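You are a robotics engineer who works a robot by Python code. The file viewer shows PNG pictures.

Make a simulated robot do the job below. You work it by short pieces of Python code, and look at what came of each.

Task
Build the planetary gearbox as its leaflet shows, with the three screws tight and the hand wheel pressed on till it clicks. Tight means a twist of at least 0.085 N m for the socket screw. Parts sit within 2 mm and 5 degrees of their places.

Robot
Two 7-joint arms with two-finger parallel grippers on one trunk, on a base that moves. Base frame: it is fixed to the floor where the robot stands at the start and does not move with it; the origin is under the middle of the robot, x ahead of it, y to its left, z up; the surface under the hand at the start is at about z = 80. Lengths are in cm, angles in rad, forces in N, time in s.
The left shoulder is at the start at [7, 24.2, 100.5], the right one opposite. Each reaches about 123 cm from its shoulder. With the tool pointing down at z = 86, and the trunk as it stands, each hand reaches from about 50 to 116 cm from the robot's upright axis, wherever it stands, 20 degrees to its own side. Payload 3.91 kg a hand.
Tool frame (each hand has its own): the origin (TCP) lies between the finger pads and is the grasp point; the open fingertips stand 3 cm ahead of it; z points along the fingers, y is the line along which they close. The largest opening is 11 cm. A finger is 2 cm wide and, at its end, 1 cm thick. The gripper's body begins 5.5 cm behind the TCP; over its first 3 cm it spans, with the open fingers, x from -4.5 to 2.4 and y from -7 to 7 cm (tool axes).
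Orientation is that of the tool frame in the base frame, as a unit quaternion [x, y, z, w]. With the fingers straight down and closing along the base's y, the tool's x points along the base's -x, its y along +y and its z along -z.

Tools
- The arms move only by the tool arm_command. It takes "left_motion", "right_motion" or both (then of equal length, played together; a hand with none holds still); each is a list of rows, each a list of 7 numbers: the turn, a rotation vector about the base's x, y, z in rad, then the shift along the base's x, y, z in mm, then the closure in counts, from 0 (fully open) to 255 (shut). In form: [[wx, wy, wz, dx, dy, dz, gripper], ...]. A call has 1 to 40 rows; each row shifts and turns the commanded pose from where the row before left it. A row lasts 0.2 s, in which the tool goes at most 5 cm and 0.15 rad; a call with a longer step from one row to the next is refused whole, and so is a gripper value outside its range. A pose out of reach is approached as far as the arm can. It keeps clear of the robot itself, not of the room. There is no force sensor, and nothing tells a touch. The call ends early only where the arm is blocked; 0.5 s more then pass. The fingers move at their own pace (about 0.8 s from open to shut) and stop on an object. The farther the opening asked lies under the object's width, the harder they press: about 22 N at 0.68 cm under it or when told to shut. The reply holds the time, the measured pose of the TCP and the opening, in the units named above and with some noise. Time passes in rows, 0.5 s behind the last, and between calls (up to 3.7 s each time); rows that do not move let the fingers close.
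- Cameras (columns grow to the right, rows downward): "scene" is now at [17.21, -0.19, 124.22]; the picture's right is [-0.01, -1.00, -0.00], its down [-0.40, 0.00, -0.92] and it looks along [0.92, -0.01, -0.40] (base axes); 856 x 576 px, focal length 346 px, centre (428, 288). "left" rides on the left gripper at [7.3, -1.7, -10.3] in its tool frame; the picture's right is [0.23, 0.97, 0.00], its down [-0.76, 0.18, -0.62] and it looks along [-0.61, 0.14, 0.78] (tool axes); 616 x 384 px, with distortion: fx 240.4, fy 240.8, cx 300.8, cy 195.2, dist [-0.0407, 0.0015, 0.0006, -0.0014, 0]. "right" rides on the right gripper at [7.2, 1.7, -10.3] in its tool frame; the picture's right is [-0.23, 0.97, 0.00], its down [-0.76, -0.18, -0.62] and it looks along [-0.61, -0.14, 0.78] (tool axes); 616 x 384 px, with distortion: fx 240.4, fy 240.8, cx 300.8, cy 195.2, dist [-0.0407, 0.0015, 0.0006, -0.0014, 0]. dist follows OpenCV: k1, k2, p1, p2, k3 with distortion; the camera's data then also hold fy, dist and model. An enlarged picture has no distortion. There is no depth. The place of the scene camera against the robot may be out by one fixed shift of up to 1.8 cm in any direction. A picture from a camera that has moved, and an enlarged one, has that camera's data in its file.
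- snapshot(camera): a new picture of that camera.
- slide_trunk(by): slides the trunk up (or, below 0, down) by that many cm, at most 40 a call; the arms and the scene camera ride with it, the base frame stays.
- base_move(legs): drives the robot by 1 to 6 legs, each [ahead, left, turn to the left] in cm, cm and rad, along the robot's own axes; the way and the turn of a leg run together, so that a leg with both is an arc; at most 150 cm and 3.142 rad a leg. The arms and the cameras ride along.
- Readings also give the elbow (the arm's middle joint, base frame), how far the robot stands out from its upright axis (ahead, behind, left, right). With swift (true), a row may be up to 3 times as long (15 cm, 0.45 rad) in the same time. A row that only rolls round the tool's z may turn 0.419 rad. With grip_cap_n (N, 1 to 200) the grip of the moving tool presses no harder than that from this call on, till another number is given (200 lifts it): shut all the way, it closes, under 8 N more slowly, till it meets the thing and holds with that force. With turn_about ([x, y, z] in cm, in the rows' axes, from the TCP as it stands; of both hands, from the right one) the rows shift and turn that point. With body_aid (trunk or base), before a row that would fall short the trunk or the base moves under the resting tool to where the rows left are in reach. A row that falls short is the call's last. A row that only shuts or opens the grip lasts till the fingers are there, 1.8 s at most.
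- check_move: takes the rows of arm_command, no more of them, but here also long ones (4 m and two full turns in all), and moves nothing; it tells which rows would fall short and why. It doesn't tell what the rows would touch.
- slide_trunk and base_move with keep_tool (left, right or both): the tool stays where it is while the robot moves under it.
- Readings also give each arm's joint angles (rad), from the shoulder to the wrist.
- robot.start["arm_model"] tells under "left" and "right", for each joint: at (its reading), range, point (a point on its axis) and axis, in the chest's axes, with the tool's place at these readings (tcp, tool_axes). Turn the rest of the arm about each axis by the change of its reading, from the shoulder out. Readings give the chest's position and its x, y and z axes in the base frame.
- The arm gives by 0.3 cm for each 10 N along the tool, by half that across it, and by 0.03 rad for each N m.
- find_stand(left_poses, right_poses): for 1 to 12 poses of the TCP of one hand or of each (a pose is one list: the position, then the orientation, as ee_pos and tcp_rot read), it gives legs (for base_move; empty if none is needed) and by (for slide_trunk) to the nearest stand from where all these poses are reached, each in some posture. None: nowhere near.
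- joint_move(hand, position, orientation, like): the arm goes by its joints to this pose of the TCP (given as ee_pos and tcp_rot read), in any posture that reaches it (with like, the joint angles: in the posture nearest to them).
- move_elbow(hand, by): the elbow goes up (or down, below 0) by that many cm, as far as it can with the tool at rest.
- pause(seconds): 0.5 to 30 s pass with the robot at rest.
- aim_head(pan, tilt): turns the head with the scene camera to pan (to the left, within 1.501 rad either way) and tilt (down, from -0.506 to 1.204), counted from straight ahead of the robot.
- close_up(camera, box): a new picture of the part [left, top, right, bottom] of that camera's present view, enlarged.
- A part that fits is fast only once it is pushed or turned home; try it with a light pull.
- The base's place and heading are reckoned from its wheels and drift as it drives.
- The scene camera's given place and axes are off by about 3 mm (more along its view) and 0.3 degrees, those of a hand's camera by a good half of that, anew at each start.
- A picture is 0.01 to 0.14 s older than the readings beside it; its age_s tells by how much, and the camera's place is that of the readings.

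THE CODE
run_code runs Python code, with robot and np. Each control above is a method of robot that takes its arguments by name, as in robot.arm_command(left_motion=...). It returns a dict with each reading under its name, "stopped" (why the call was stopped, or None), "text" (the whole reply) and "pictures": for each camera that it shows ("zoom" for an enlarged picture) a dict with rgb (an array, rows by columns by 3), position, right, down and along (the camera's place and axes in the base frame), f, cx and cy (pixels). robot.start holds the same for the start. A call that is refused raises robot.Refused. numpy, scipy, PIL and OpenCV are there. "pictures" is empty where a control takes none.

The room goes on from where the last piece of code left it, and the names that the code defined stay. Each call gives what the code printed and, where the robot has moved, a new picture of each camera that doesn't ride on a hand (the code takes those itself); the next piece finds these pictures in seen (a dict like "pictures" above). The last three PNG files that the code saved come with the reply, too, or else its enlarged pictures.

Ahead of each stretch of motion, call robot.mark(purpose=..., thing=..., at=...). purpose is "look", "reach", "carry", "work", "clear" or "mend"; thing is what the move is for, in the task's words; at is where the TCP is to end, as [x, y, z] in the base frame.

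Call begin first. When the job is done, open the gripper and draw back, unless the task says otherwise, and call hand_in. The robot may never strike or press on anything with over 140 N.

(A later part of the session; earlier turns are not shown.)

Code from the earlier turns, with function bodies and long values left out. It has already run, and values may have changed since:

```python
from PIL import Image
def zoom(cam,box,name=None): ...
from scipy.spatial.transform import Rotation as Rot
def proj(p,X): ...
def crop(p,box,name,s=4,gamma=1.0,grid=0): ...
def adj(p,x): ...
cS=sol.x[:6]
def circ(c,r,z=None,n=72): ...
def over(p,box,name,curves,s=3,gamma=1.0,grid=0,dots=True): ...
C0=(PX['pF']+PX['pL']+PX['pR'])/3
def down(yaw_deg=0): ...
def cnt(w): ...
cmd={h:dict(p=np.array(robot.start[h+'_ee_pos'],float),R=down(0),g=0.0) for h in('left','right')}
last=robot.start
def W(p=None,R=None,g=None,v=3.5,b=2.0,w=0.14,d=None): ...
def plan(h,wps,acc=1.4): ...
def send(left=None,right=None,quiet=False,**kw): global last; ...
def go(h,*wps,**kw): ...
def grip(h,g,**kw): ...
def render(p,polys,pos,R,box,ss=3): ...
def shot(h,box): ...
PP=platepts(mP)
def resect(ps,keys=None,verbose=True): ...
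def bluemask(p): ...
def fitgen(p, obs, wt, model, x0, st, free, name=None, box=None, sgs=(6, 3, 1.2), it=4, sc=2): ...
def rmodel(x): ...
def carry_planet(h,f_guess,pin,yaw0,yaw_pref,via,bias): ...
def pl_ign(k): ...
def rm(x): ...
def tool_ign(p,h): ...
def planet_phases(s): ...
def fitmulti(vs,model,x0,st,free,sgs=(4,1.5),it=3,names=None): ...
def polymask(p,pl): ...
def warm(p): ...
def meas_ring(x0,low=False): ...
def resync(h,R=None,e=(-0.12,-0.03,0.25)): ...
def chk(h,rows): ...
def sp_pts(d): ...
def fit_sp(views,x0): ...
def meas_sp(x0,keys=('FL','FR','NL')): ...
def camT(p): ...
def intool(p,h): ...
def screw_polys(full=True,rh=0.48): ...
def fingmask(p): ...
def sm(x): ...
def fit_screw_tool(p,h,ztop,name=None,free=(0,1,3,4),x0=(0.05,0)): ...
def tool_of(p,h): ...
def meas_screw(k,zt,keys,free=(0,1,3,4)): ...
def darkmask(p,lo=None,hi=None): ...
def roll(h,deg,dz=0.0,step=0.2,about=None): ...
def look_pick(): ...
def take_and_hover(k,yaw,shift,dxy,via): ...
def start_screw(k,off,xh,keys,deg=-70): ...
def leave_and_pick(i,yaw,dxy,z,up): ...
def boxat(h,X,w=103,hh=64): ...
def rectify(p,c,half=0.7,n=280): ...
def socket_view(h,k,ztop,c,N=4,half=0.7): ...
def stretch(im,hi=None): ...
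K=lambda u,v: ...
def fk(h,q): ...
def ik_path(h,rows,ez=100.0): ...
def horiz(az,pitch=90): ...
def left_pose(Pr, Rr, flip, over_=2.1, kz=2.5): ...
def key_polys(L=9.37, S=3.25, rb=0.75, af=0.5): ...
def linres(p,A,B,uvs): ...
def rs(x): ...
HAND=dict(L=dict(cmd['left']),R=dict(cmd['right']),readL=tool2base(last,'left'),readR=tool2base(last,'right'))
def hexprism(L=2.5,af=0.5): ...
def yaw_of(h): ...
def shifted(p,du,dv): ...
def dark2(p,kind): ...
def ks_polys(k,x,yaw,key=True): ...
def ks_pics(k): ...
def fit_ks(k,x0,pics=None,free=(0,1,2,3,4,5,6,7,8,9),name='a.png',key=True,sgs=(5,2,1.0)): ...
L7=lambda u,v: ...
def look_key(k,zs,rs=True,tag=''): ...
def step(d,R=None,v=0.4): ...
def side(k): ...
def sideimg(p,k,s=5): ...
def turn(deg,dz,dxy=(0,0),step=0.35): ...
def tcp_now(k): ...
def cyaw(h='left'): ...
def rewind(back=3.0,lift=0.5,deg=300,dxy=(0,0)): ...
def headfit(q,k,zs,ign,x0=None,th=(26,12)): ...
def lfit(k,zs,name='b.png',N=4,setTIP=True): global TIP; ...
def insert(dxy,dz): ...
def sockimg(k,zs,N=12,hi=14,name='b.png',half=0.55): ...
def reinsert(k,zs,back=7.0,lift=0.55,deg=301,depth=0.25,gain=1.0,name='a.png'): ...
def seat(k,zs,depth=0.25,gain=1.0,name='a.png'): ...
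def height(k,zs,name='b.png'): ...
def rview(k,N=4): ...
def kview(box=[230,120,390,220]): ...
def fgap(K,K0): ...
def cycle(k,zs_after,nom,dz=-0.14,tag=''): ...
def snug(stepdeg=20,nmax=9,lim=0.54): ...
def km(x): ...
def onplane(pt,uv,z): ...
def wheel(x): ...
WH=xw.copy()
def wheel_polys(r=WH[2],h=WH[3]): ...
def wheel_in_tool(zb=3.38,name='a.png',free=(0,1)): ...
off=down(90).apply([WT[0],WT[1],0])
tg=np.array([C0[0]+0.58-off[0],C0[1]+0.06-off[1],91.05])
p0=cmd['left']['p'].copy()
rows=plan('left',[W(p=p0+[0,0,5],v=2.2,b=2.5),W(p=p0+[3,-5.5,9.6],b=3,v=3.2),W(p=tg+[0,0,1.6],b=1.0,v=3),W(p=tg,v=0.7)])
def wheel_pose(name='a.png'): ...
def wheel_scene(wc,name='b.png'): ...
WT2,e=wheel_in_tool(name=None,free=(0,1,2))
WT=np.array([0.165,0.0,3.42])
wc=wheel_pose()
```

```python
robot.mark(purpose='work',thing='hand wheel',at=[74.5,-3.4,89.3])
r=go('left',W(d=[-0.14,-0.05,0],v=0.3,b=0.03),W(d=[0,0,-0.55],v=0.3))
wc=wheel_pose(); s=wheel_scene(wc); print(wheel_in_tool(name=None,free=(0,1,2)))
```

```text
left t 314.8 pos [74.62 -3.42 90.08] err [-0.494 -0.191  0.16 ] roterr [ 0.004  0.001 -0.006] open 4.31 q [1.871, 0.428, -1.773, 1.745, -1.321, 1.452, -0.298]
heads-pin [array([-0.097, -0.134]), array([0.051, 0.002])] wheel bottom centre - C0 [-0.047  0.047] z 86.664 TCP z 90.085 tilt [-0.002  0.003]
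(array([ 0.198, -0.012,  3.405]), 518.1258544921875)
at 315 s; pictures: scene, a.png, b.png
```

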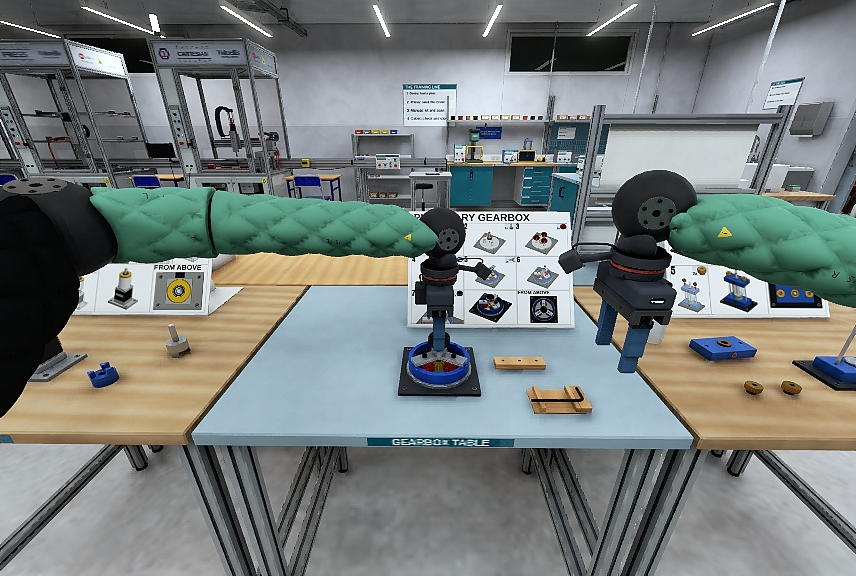

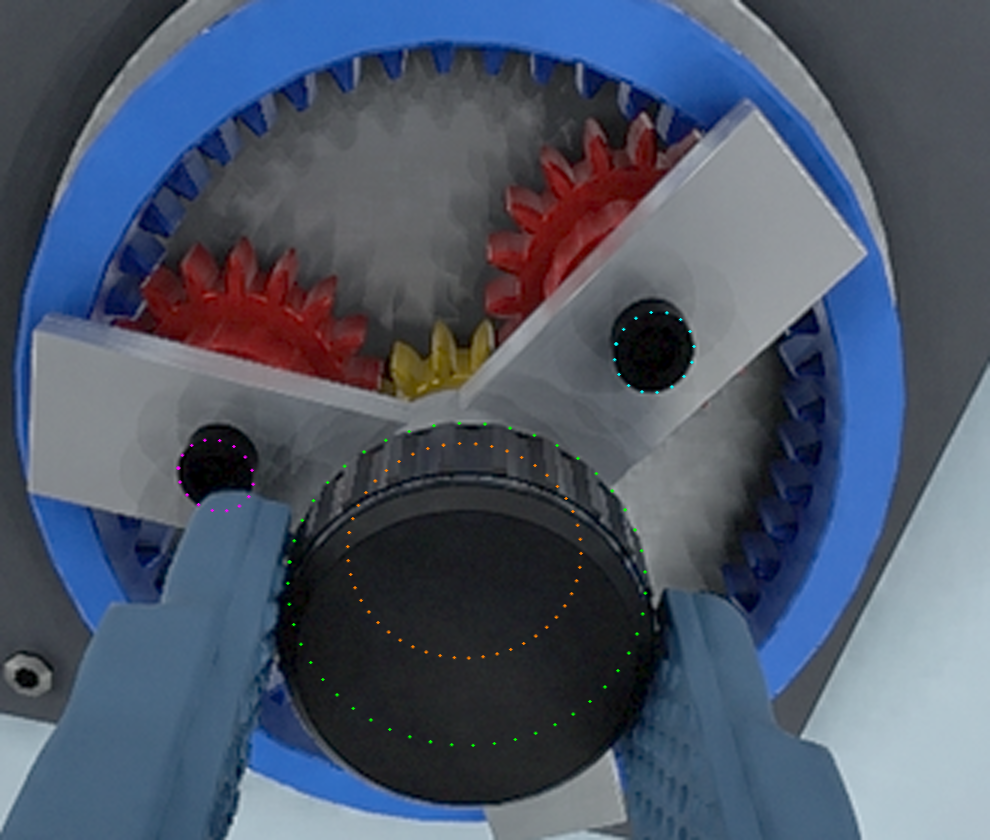

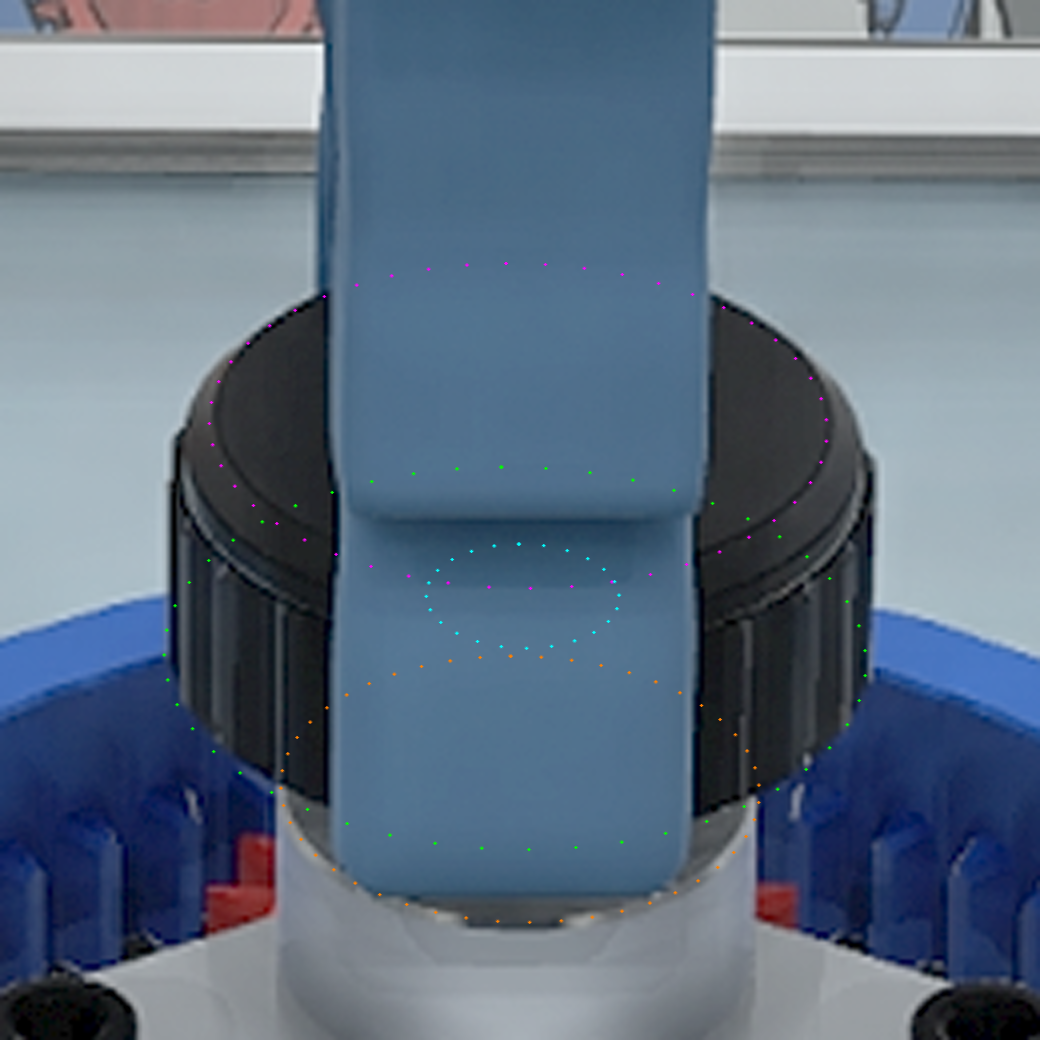

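```python
def wstate():
    wc=wheel_pose(); s=wheel_scene(wc); w,e=wheel_in_tool(name=None,free=(0,1,2)); print('in tool',w,'cmd z %.3f'%cmd['left']['p'][2],'lag %.3f'%(wc[2]+WT[2]-cmd['left']['p'][2])); return wc,s
r=go('left',W(d=[0,0,-0.8],v=0.25))
wc,s=wstate()
```

```text
left t 315.9 pos [74.52 -3.26 89.5 ] err [-0.594 -0.031  0.38 ] roterr [ 0.003  0.    -0.006] open 4.31 q [1.864, 0.429, -1.777, 1.749, -1.33, 1.443, -0.297]
heads-pin [array([-0.082, -0.222]), array([0.052, 0.003])] wheel bottom centre - C0 [-0.043  0.109] z 86.051 TCP z 89.471 tilt [-0.001  0.003]
in tool [ 0.61  -0.186  2.807] cmd z 89.120 lag 0.351
at 316 s; pictures: scene, a.png, b.png
```

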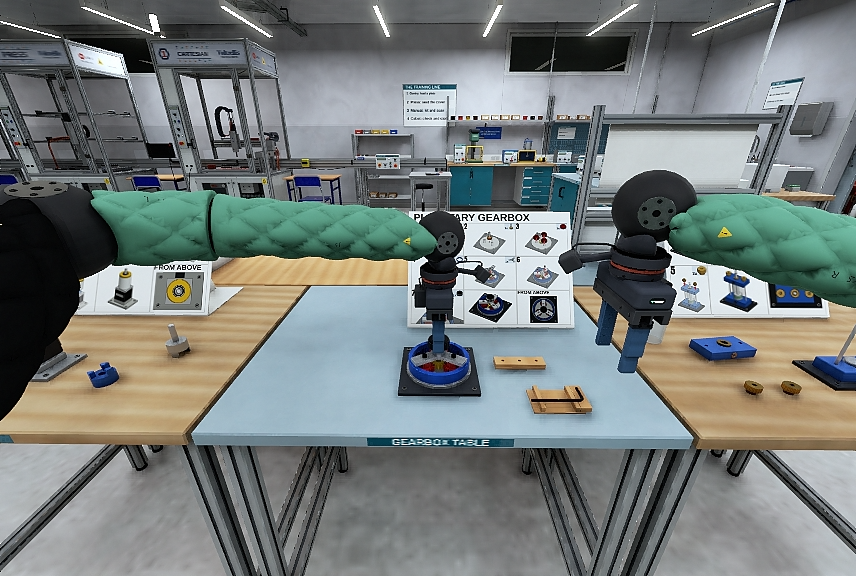

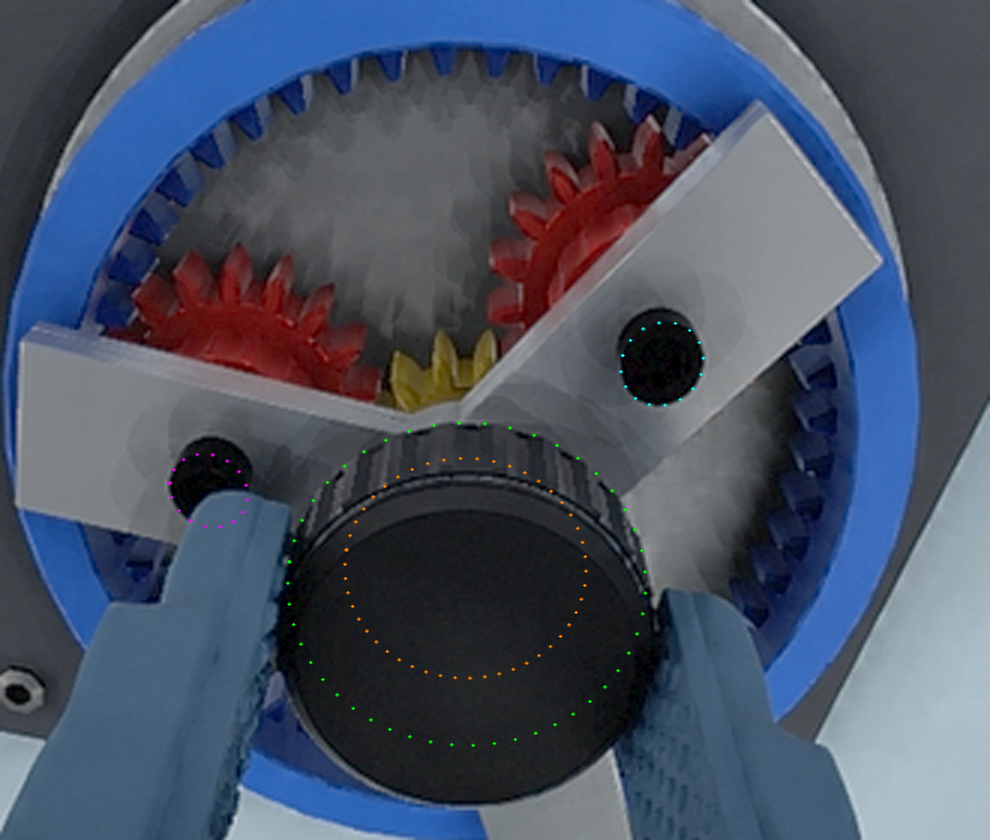

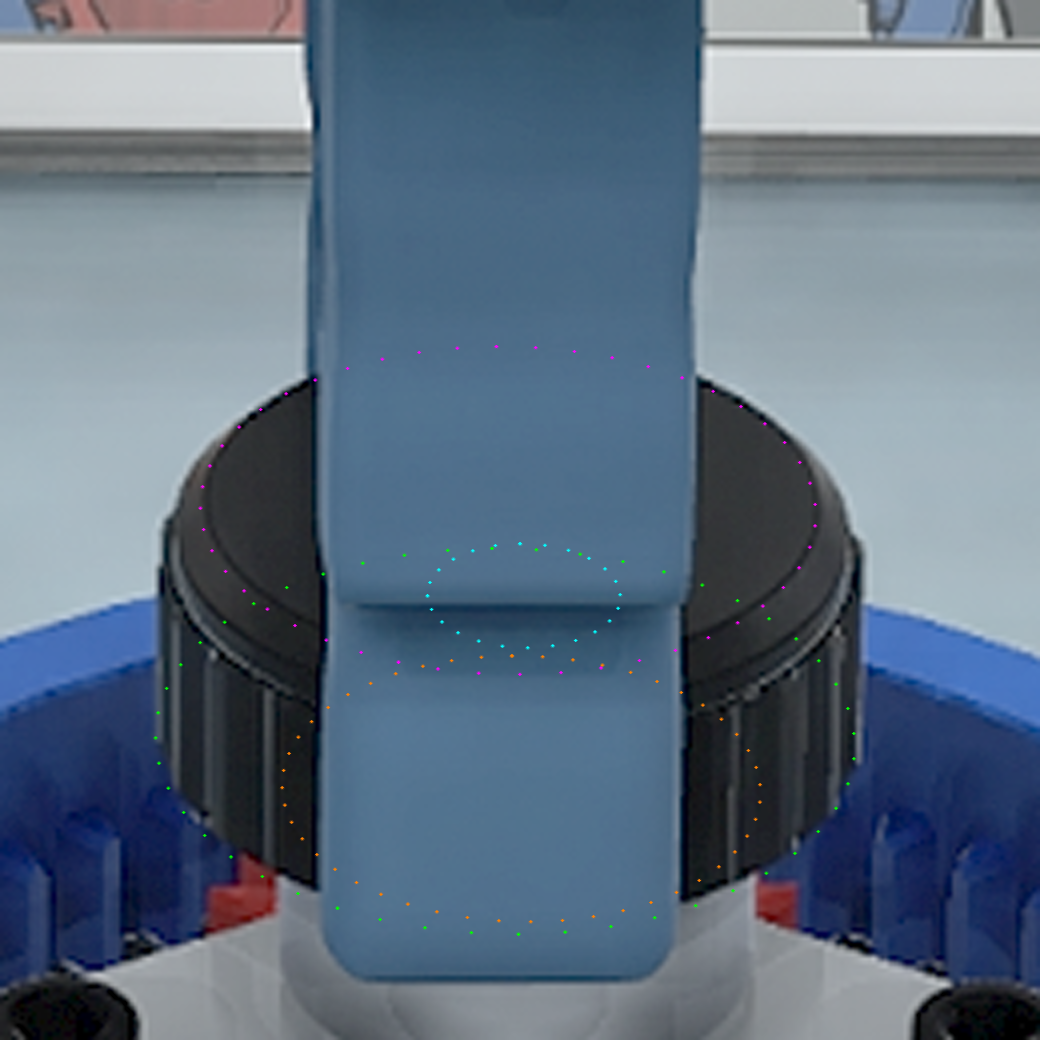

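```python
def wstate():
    wc=wheel_pose(); s=wheel_scene(wc); print('cmd z %.3f'%cmd['left']['p'][2],'lag %.3f'%(wc[2]+WT[2]-cmd['left']['p'][2])); return wc,s
r=go('left',W(d=[0.02,-0.07,-0.6],v=0.2))
wc,s=wstate()
```

```text
left t 316.9 pos [74.69 -3.33 89.33] err [-0.444 -0.031  0.81 ] roterr [ 0.003  0.003 -0.006] open 4.31 q [1.861, 0.426, -1.777, 1.742, -1.328, 1.445, -0.3]
heads-pin [array([-0.078, -0.381]), array([ 0.09 , -0.014])] wheel bottom centre - C0 [-0.008  0.037] z 85.942 TCP z 89.362 tilt [-0.003  0.004]
cmd z 88.520 lag 0.842
at 317 s; pictures: scene, a.png, b.png
```

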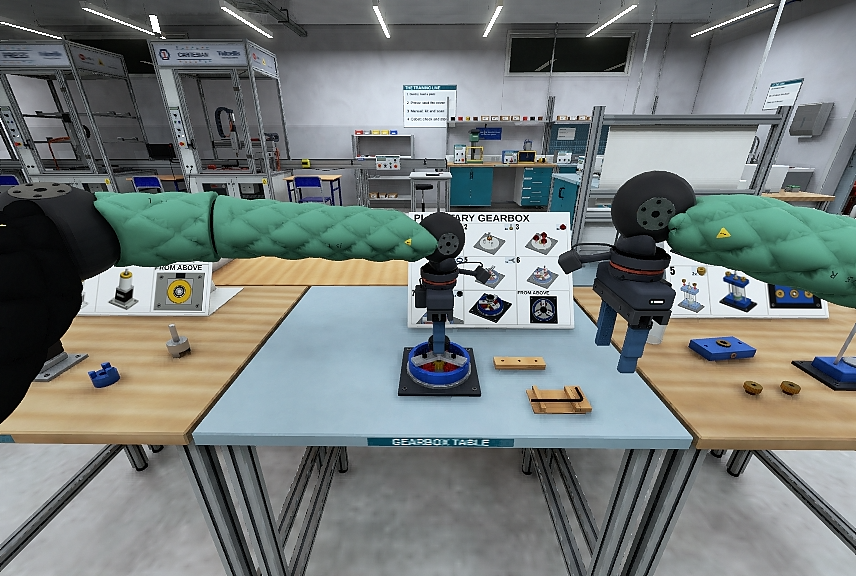

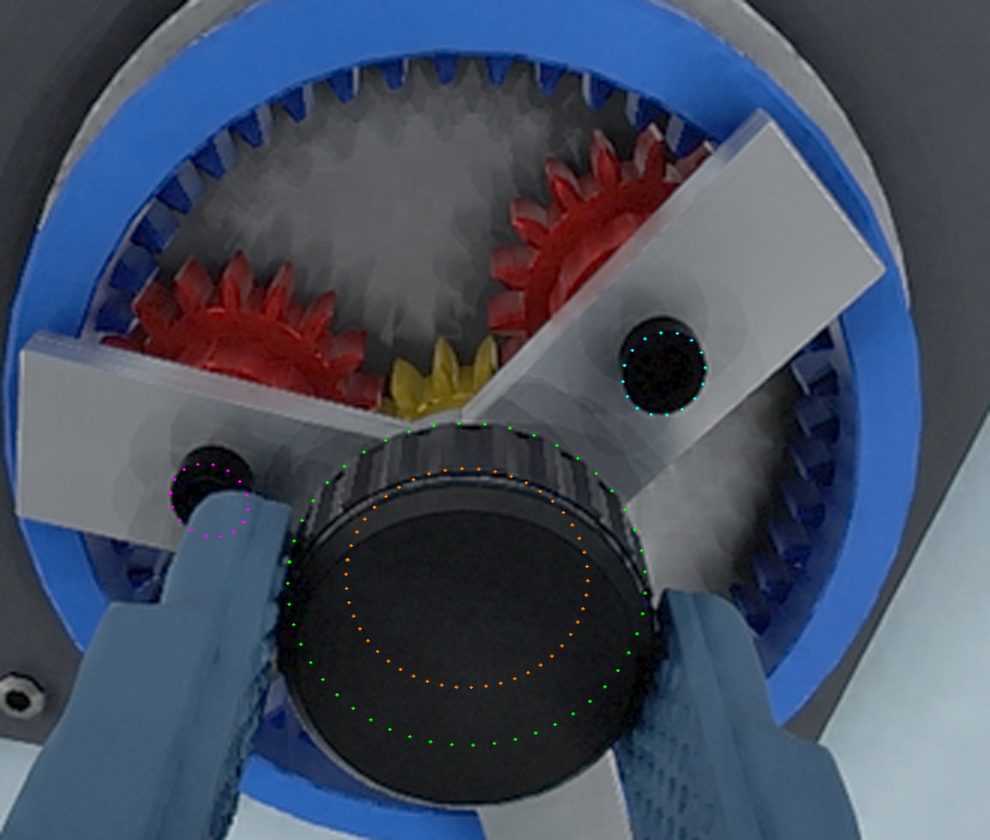

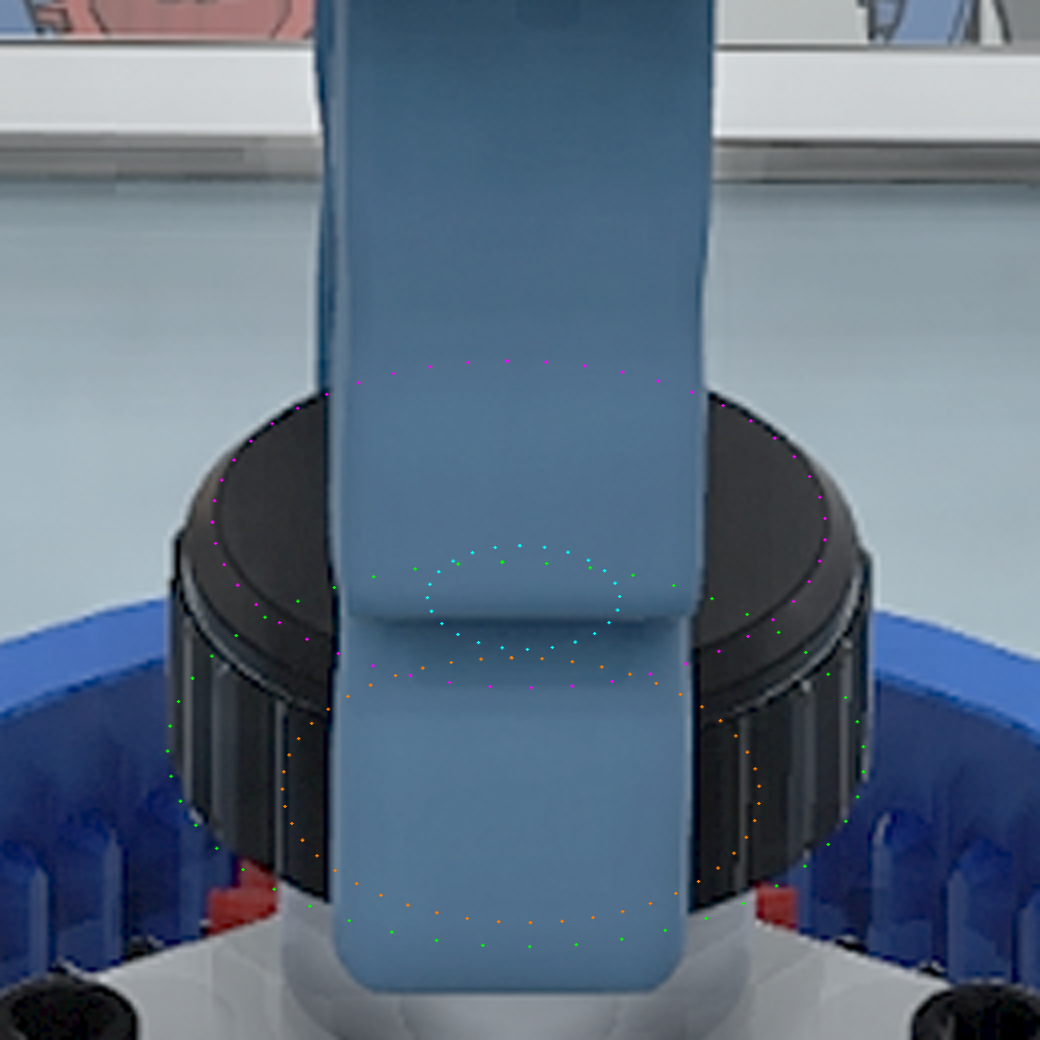

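```python
YS=[zoom('left',[250,60,353,124])]
r=go('left',W(d=[0,0,-0.4],v=0.2))
wc,s=wstate(); YS.append(zoom('left',[250,60,353,124]))
```

```text
left t 317.8 pos [74.55 -3.25 89.16] err [-0.584  0.049  1.04 ] roterr [ 0.003  0.003 -0.006] open 4.3 q [1.857, 0.426, -1.777, 1.74, -1.332, 1.445, -0.3]
heads-pin [array([-0.051, -0.421]), array([0.07 , 0.005])] wheel bottom centre - C0 [-0.002  0.016] z 85.737 TCP z 89.158 tilt [-0.004  0.002]
cmd z 88.120 lag 1.037
at 318 s; pictures: scene, a.png, b.png
```

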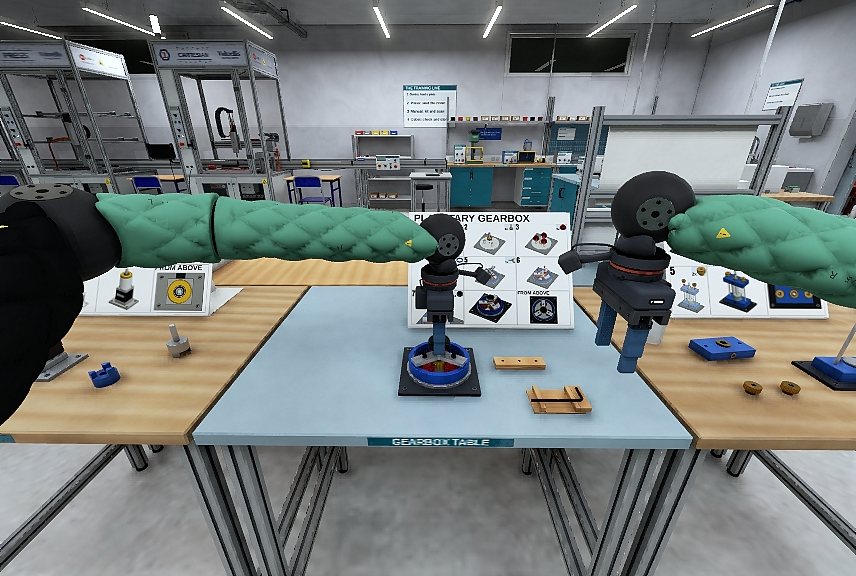

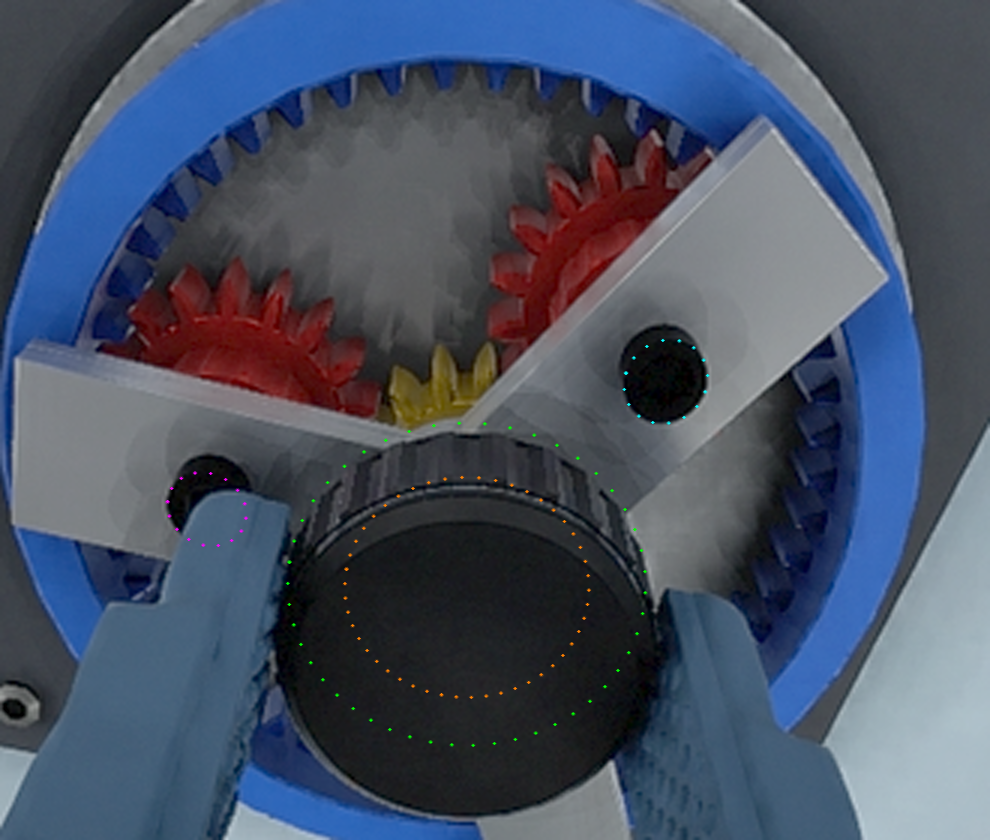

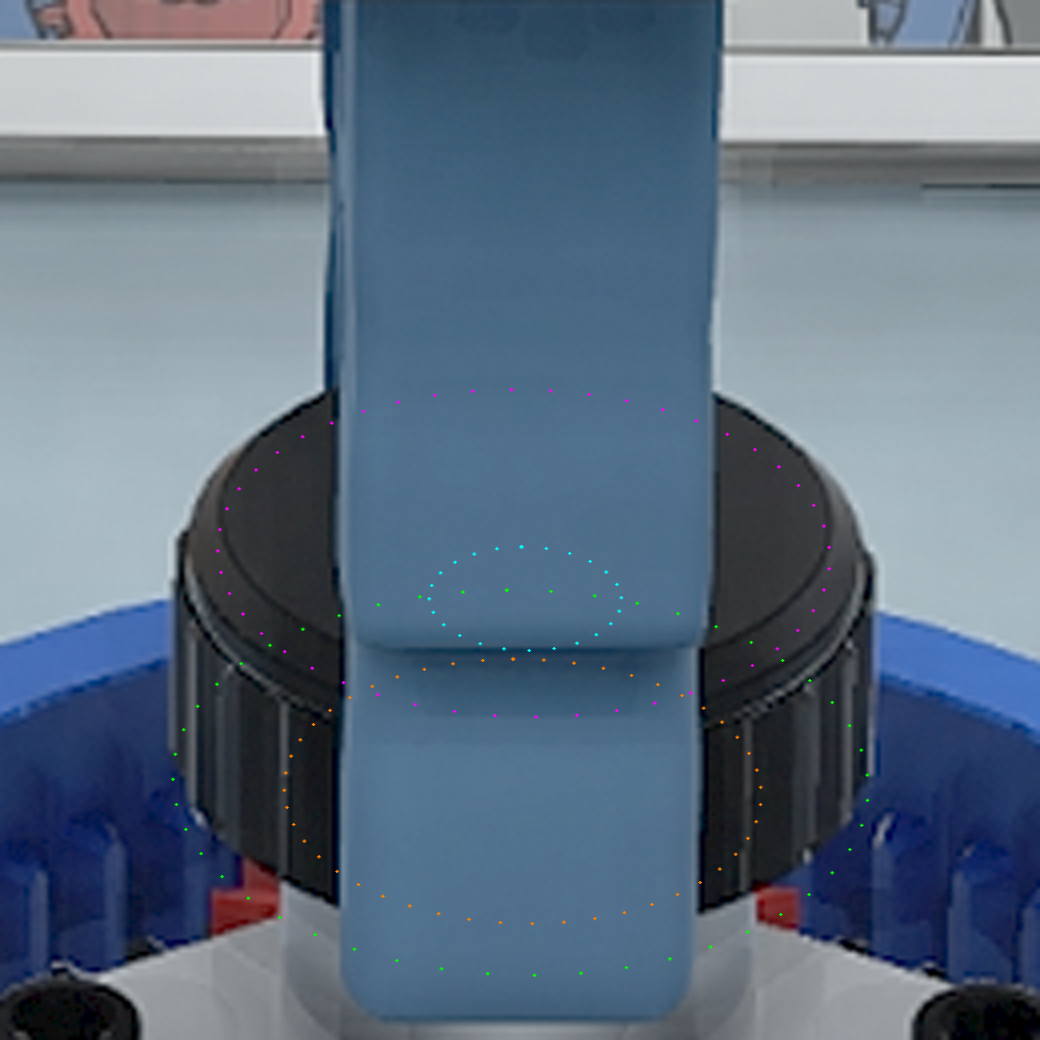

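```python
def sunview():
    bx=[385,310,492,382]; s0=adj(zoom('scene',[370,310,512,405]),cS); c=resect([s0],['FL','FR','NL','NR'],verbose=False)
    pp=[zoom('scene',bx) for _ in range(4)]; s=dict(pp[0]); s['rgb']=np.mean([np.asarray(x['rgb'],float) for x in pp],0); s=adj(adj(s,cS),c)
    u,v=np.round(proj(s,np.r_[C0[:2],85.0])[0]).astype(int)
    return over(s,[u-100,v-150,u+100,min(v+170,s['rgb'].shape[0])],None,[circ([C0[0],C0[1],85.94+WH[3]],WH[2]-0.28,n=48),circ([C0[0],C0[1],85.94],WH[2],n=48)],s=3,gamma=0.6)
S1=sunview()
r=go('left',W(d=[0,0,1.25],v=0.3))
WT=np.array([0.165,0,3.22]); wc=wheel_pose(); print('cmd z %.3f'%cmd['left']['p'][2],'lag %.3f'%(wc[2]+WT[2]-cmd['left']['p'][2]))
S2=sunview(); h=min(S1.shape[0],S2.shape[0]); Image.fromarray(np.hstack([S1[:h],S2[:h]])).save('b.png')
```

```text
left t 319.1 pos [74.65 -3.24 89.23] err [-0.484  0.059 -0.14 ] roterr [ 0.001  0.001 -0.003] open 4.29 q [1.861, 0.429, -1.773, 1.747, -1.33, 1.445, -0.298]
heads-pin [array([-0.078, -0.38 ]), array([ 0.068, -0.   ])] wheel bottom centre - C0 [-0.013  0.037] z 86.146 TCP z 89.366 tilt [-0.002 -0.   ]
cmd z 89.370 lag -0.004
at 319 s; pictures: scene, a.png, b.png
```

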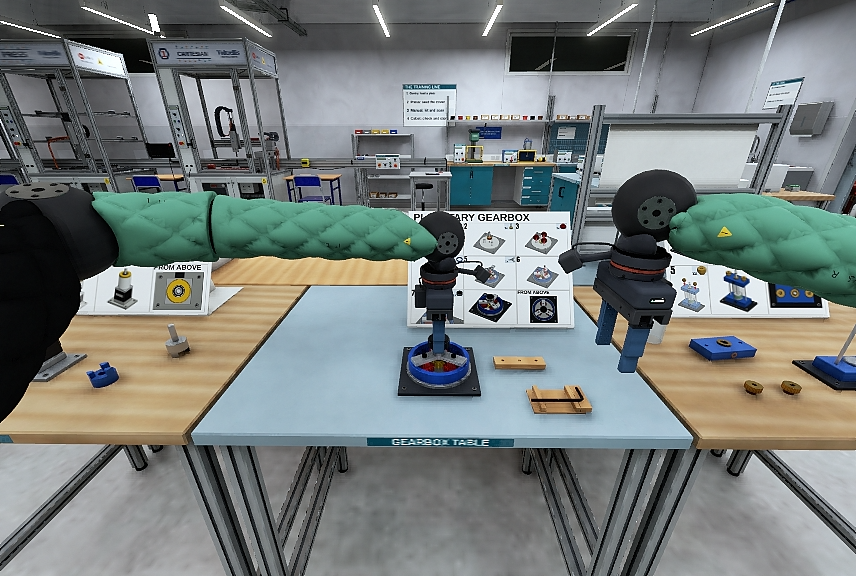

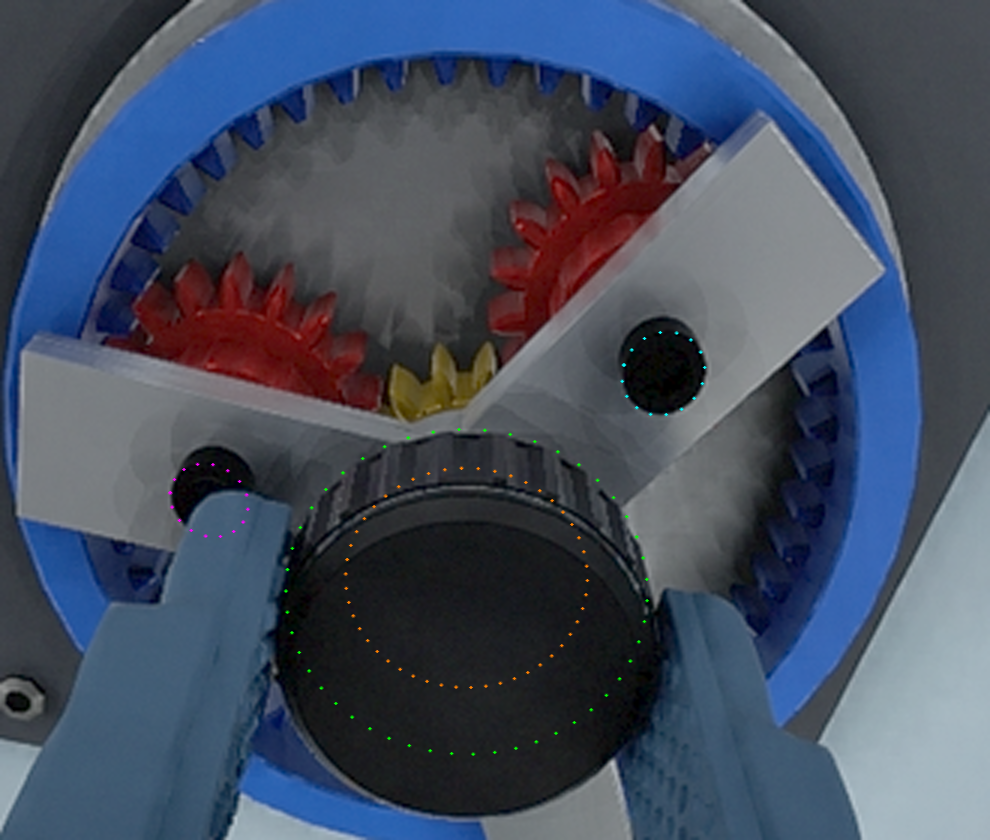

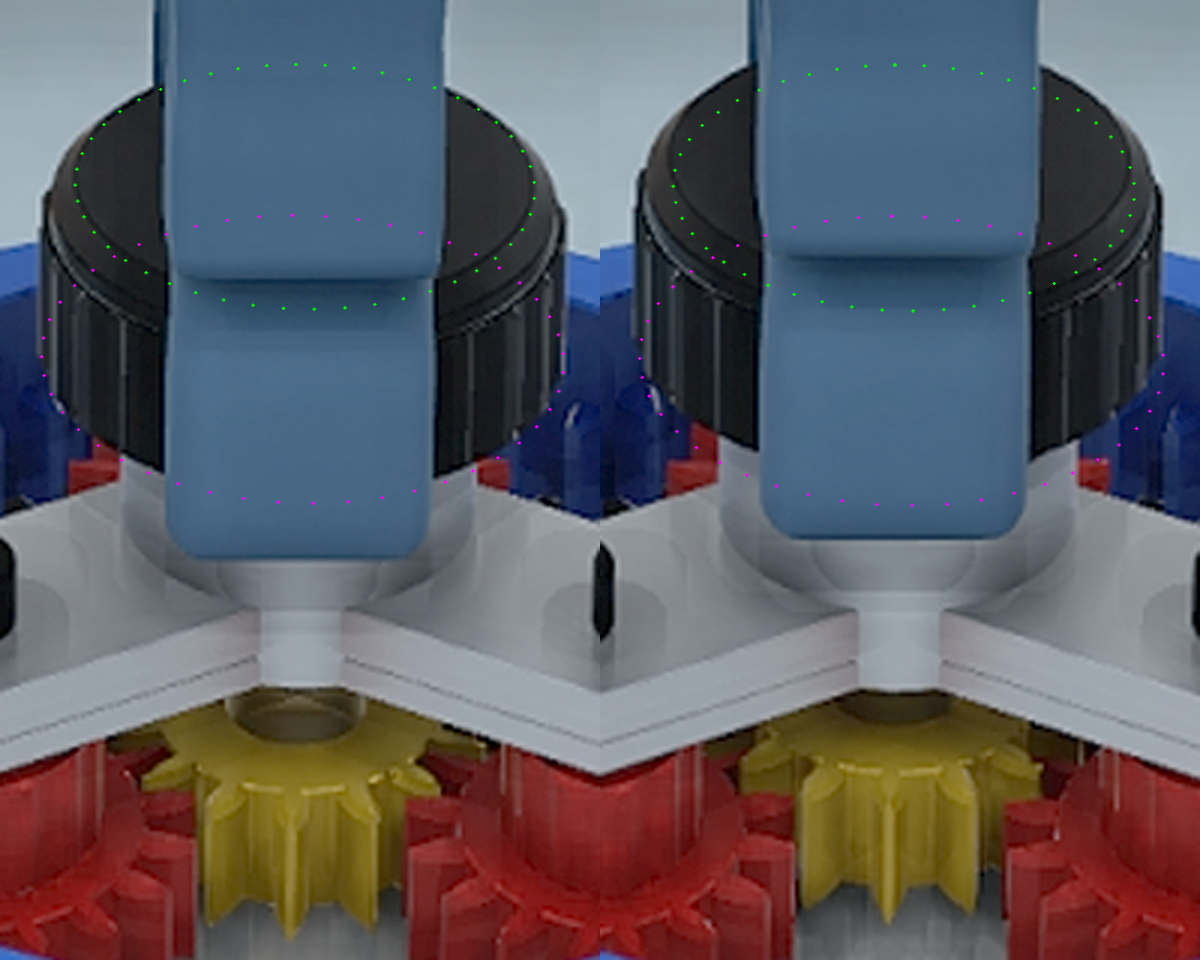

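```python
bx=[420,258,562,353]; pp=[zoom('scene',bx) for _ in range(8)]; L8=dict(pp[0]); L8['rgb']=np.mean([np.asarray(x['rgb'],float) for x in pp],0)
crop(L8,[280,170,570,400],'a.png',s=5,gamma=0.7,grid=20)
h=HAND['hr']; print({k:np.round(v,3) for k,v in PP.items()})
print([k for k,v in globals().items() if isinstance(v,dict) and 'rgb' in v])
```

```text
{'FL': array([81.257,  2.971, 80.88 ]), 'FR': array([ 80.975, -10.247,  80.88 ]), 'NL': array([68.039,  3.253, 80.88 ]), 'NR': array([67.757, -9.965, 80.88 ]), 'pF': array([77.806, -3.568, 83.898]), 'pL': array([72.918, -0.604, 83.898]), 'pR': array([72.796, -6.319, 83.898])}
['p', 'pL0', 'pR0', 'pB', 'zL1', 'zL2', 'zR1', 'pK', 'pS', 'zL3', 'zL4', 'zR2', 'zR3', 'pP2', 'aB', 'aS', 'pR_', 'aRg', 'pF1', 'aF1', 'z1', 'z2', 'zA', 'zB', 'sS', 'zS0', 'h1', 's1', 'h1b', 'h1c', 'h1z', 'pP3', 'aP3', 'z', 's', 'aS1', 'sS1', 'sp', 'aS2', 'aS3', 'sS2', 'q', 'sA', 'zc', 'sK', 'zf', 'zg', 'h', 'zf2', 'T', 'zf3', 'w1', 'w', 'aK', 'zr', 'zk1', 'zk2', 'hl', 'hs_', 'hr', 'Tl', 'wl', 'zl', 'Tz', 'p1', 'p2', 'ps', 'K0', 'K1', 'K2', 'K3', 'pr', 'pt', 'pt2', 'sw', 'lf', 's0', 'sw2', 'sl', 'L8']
at 319 s; pictures: a.png
```

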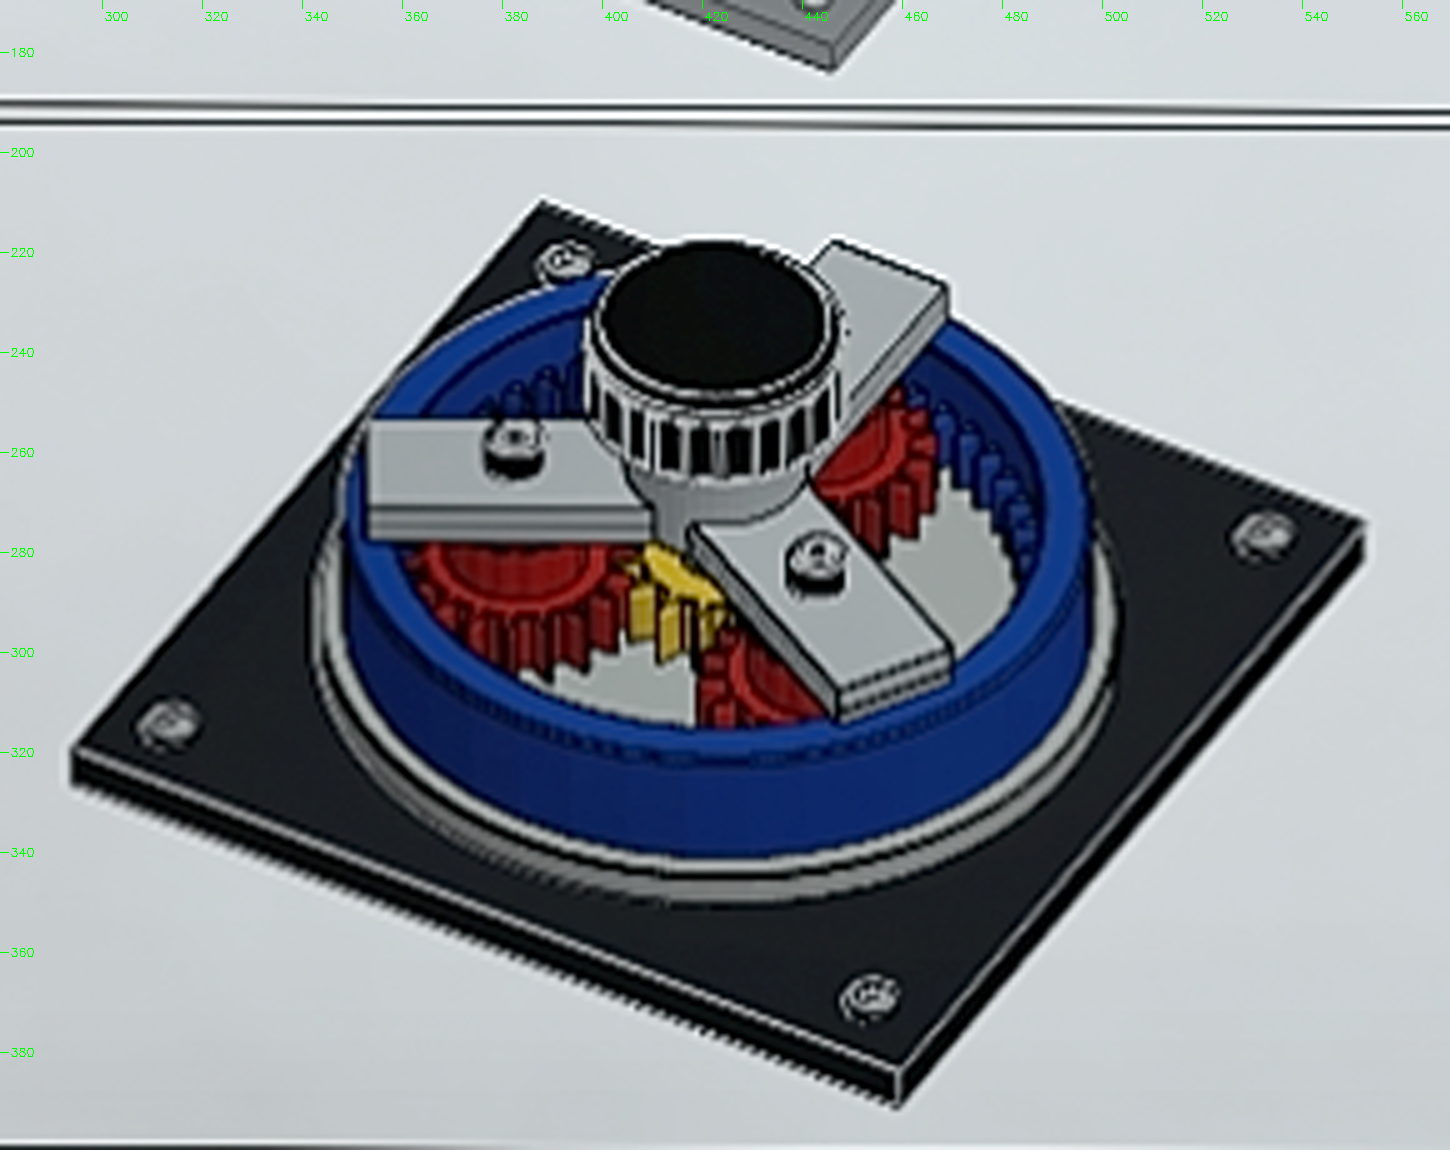

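```python
r=go('left',W(d=[0,0,-0.62],v=0.25))
wc=wheel_pose(); print('cmd z %.3f'%cmd['left']['p'][2],'lag %.3f'%(wc[2]+WT[2]-cmd['left']['p'][2]))
S3=sunview(); h=min(S1.shape[0],S3.shape[0]); Image.fromarray(np.hstack([S1[:h],S3[:h]])).save('b.png')
```

```text
left t 319.8 pos [74.6  -3.31 89.16] err [-0.534 -0.011  0.41 ] roterr [ 0.003  0.    -0.003] open 4.29 q [1.859, 0.428, -1.775, 1.747, -1.335, 1.445, -0.297]
heads-pin [array([-0.053, -0.343]), array([0.072, 0.016])] wheel bottom centre - C0 [-0.     0.051] z 85.948 TCP z 89.168 tilt [-0.002  0.   ]
cmd z 88.750 lag 0.418
at 320 s; pictures: scene, a.png, b.png
```

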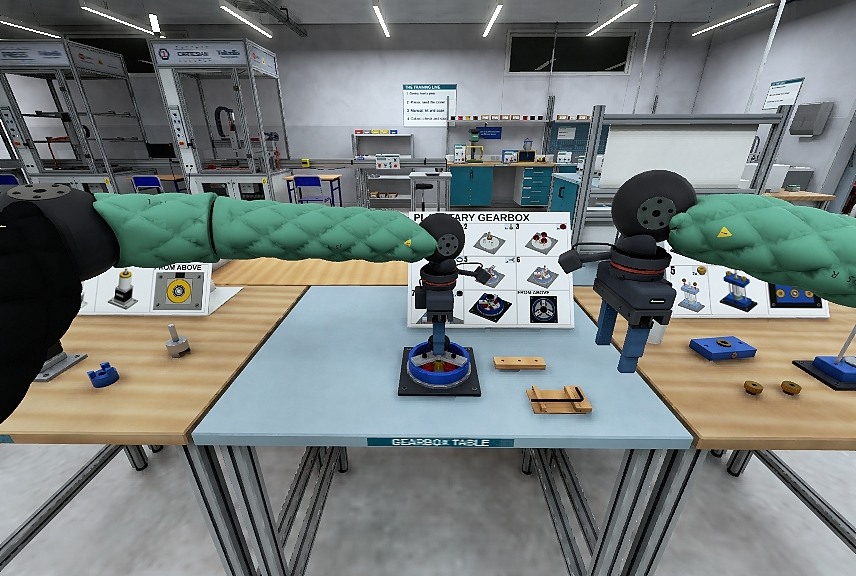

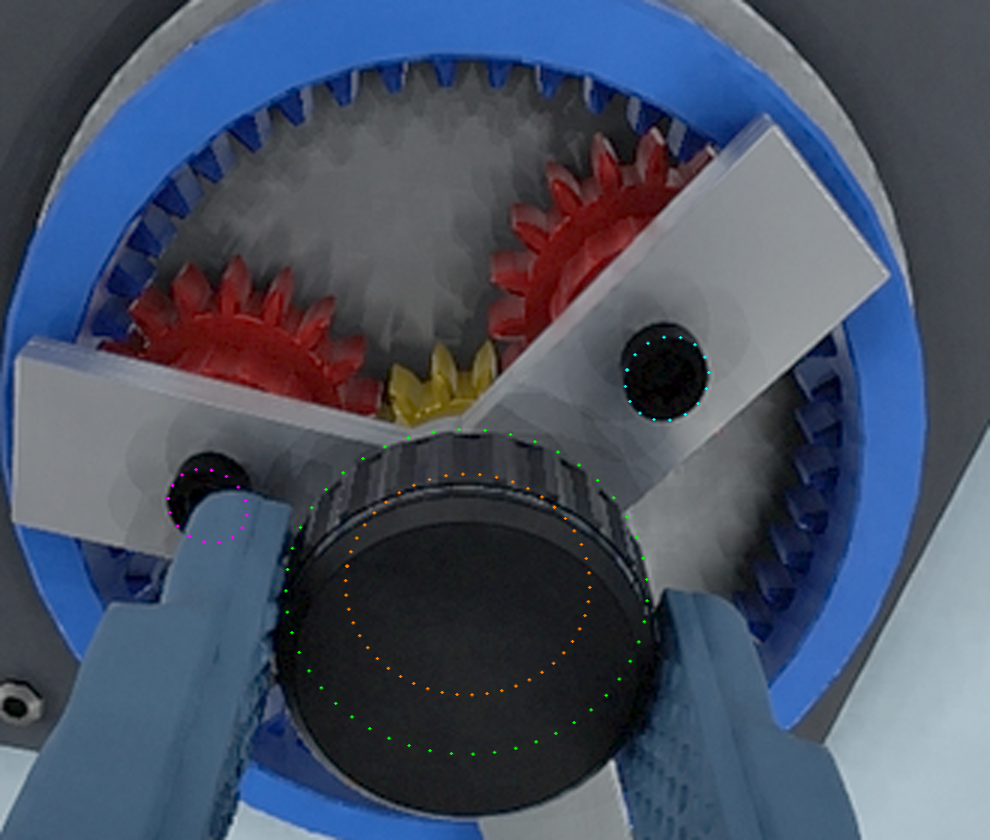

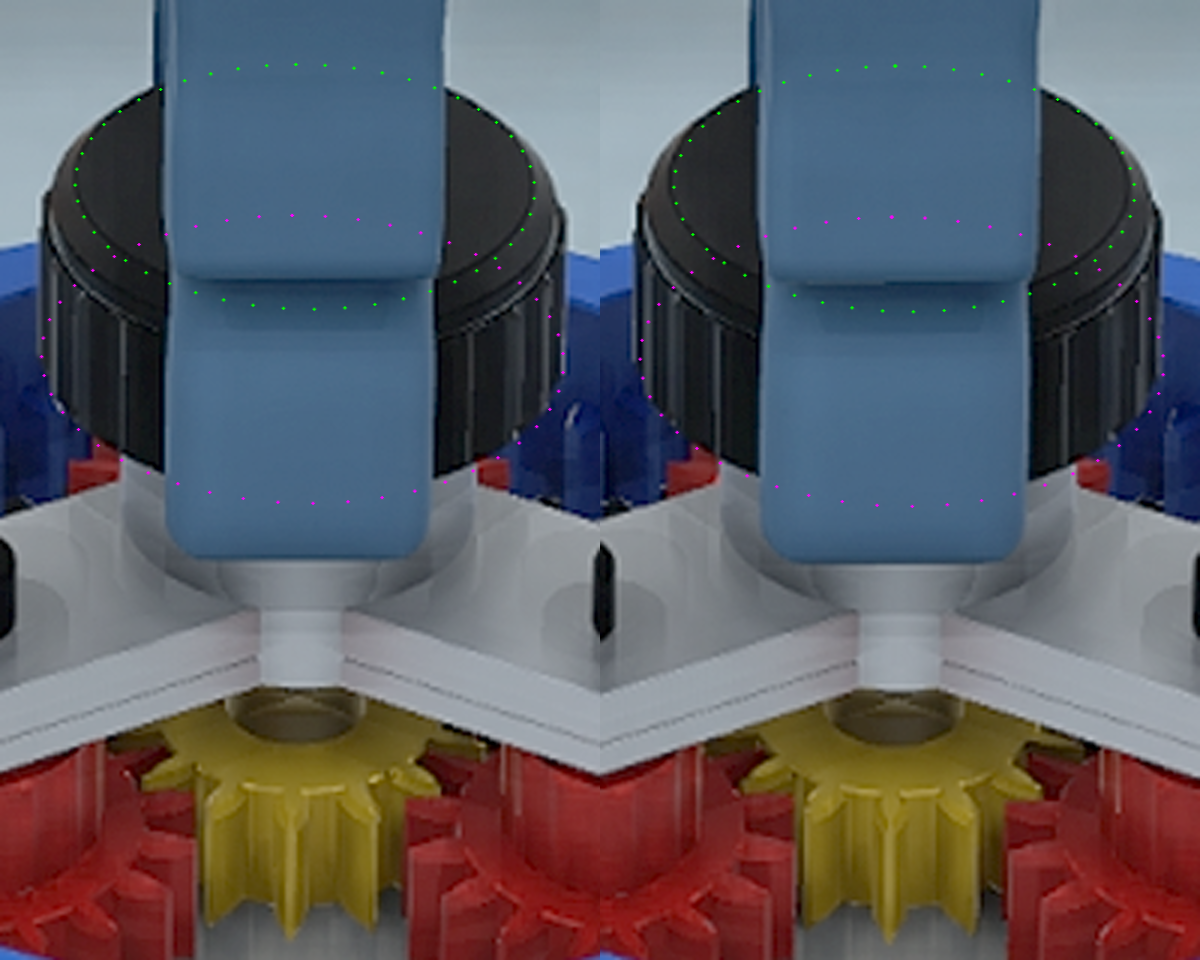

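```python
robot.mark(purpose='clear',thing='hand wheel',at=[61.0,17.0,99.0])
r=send(left=[[0,0,0,0,0,2.2,255]]) if False else None
r=send(left=[[0,0,0,0,0,2.0,cnt(6.5)]]+[[0,0,0,0,0,0,cnt(6.5)]]*2)
if last['left_opening']<5.8: r=grip('left',cnt(6.5))
if last['left_opening']>5.5:
    p0=cmd['left']['p'].copy()
    rows=plan('left',[W(p=p0+[0,0,5.0],v=1.6,b=2.0),W(p=[61,17,99],v=3.5)])
    if chk('left',rows): send(left=rows)
bx=[385,310,492,382]; bx=[375,315,507,403]; s0=adj(zoom('scene',[370,310,512,405]),cS); c=resect([s0],['FL','FR','NL','NR'])
pp=[zoom('scene',bx) for _ in range(6)]; sF=dict(pp[0]); sF['rgb']=np.mean([np.asarray(x['rgb'],float) for x in pp],0); sF=adj(adj(sF,cS),c)
crop(sF,[130,60,730,540],'a.png',s=2,gamma=0.7)
over(sF,[230,60,630,420],'b.png',[circ([C0[0],C0[1],87.61],WH[2]-0.28,n=48),circ([C0[0],C0[1],85.94],WH[2],n=48)]+[circ(PP[k],0.46,85.03,16) for k in('pL','pR')],s=3,gamma=0.55);
```

```text
left t 320.6 pos [74.55 -3.34 89.05] err [-0.584 -0.041  0.1  ] roterr [ 0.003  0.    -0.006] open 6.49 q [1.859, 0.428, -1.775, 1.749, -1.335, 1.445, -0.293]
left t 323.4 pos [60.48 16.9  99.35] err [-0.52 -0.1   0.35] roterr [ 0.001  0.001 -0.006] open 6.49 q [2.023, 0.876, -1.71, 2.152, -1.225, 1.59, -0.316]
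resect [['FL', 'FR', 'NL', 'NR']] [ 0.027  0.008  0.02   0.     0.    -0.001] maxres px 0.0858663528280772
at 323 s; pictures: scene, a.png, b.png
```

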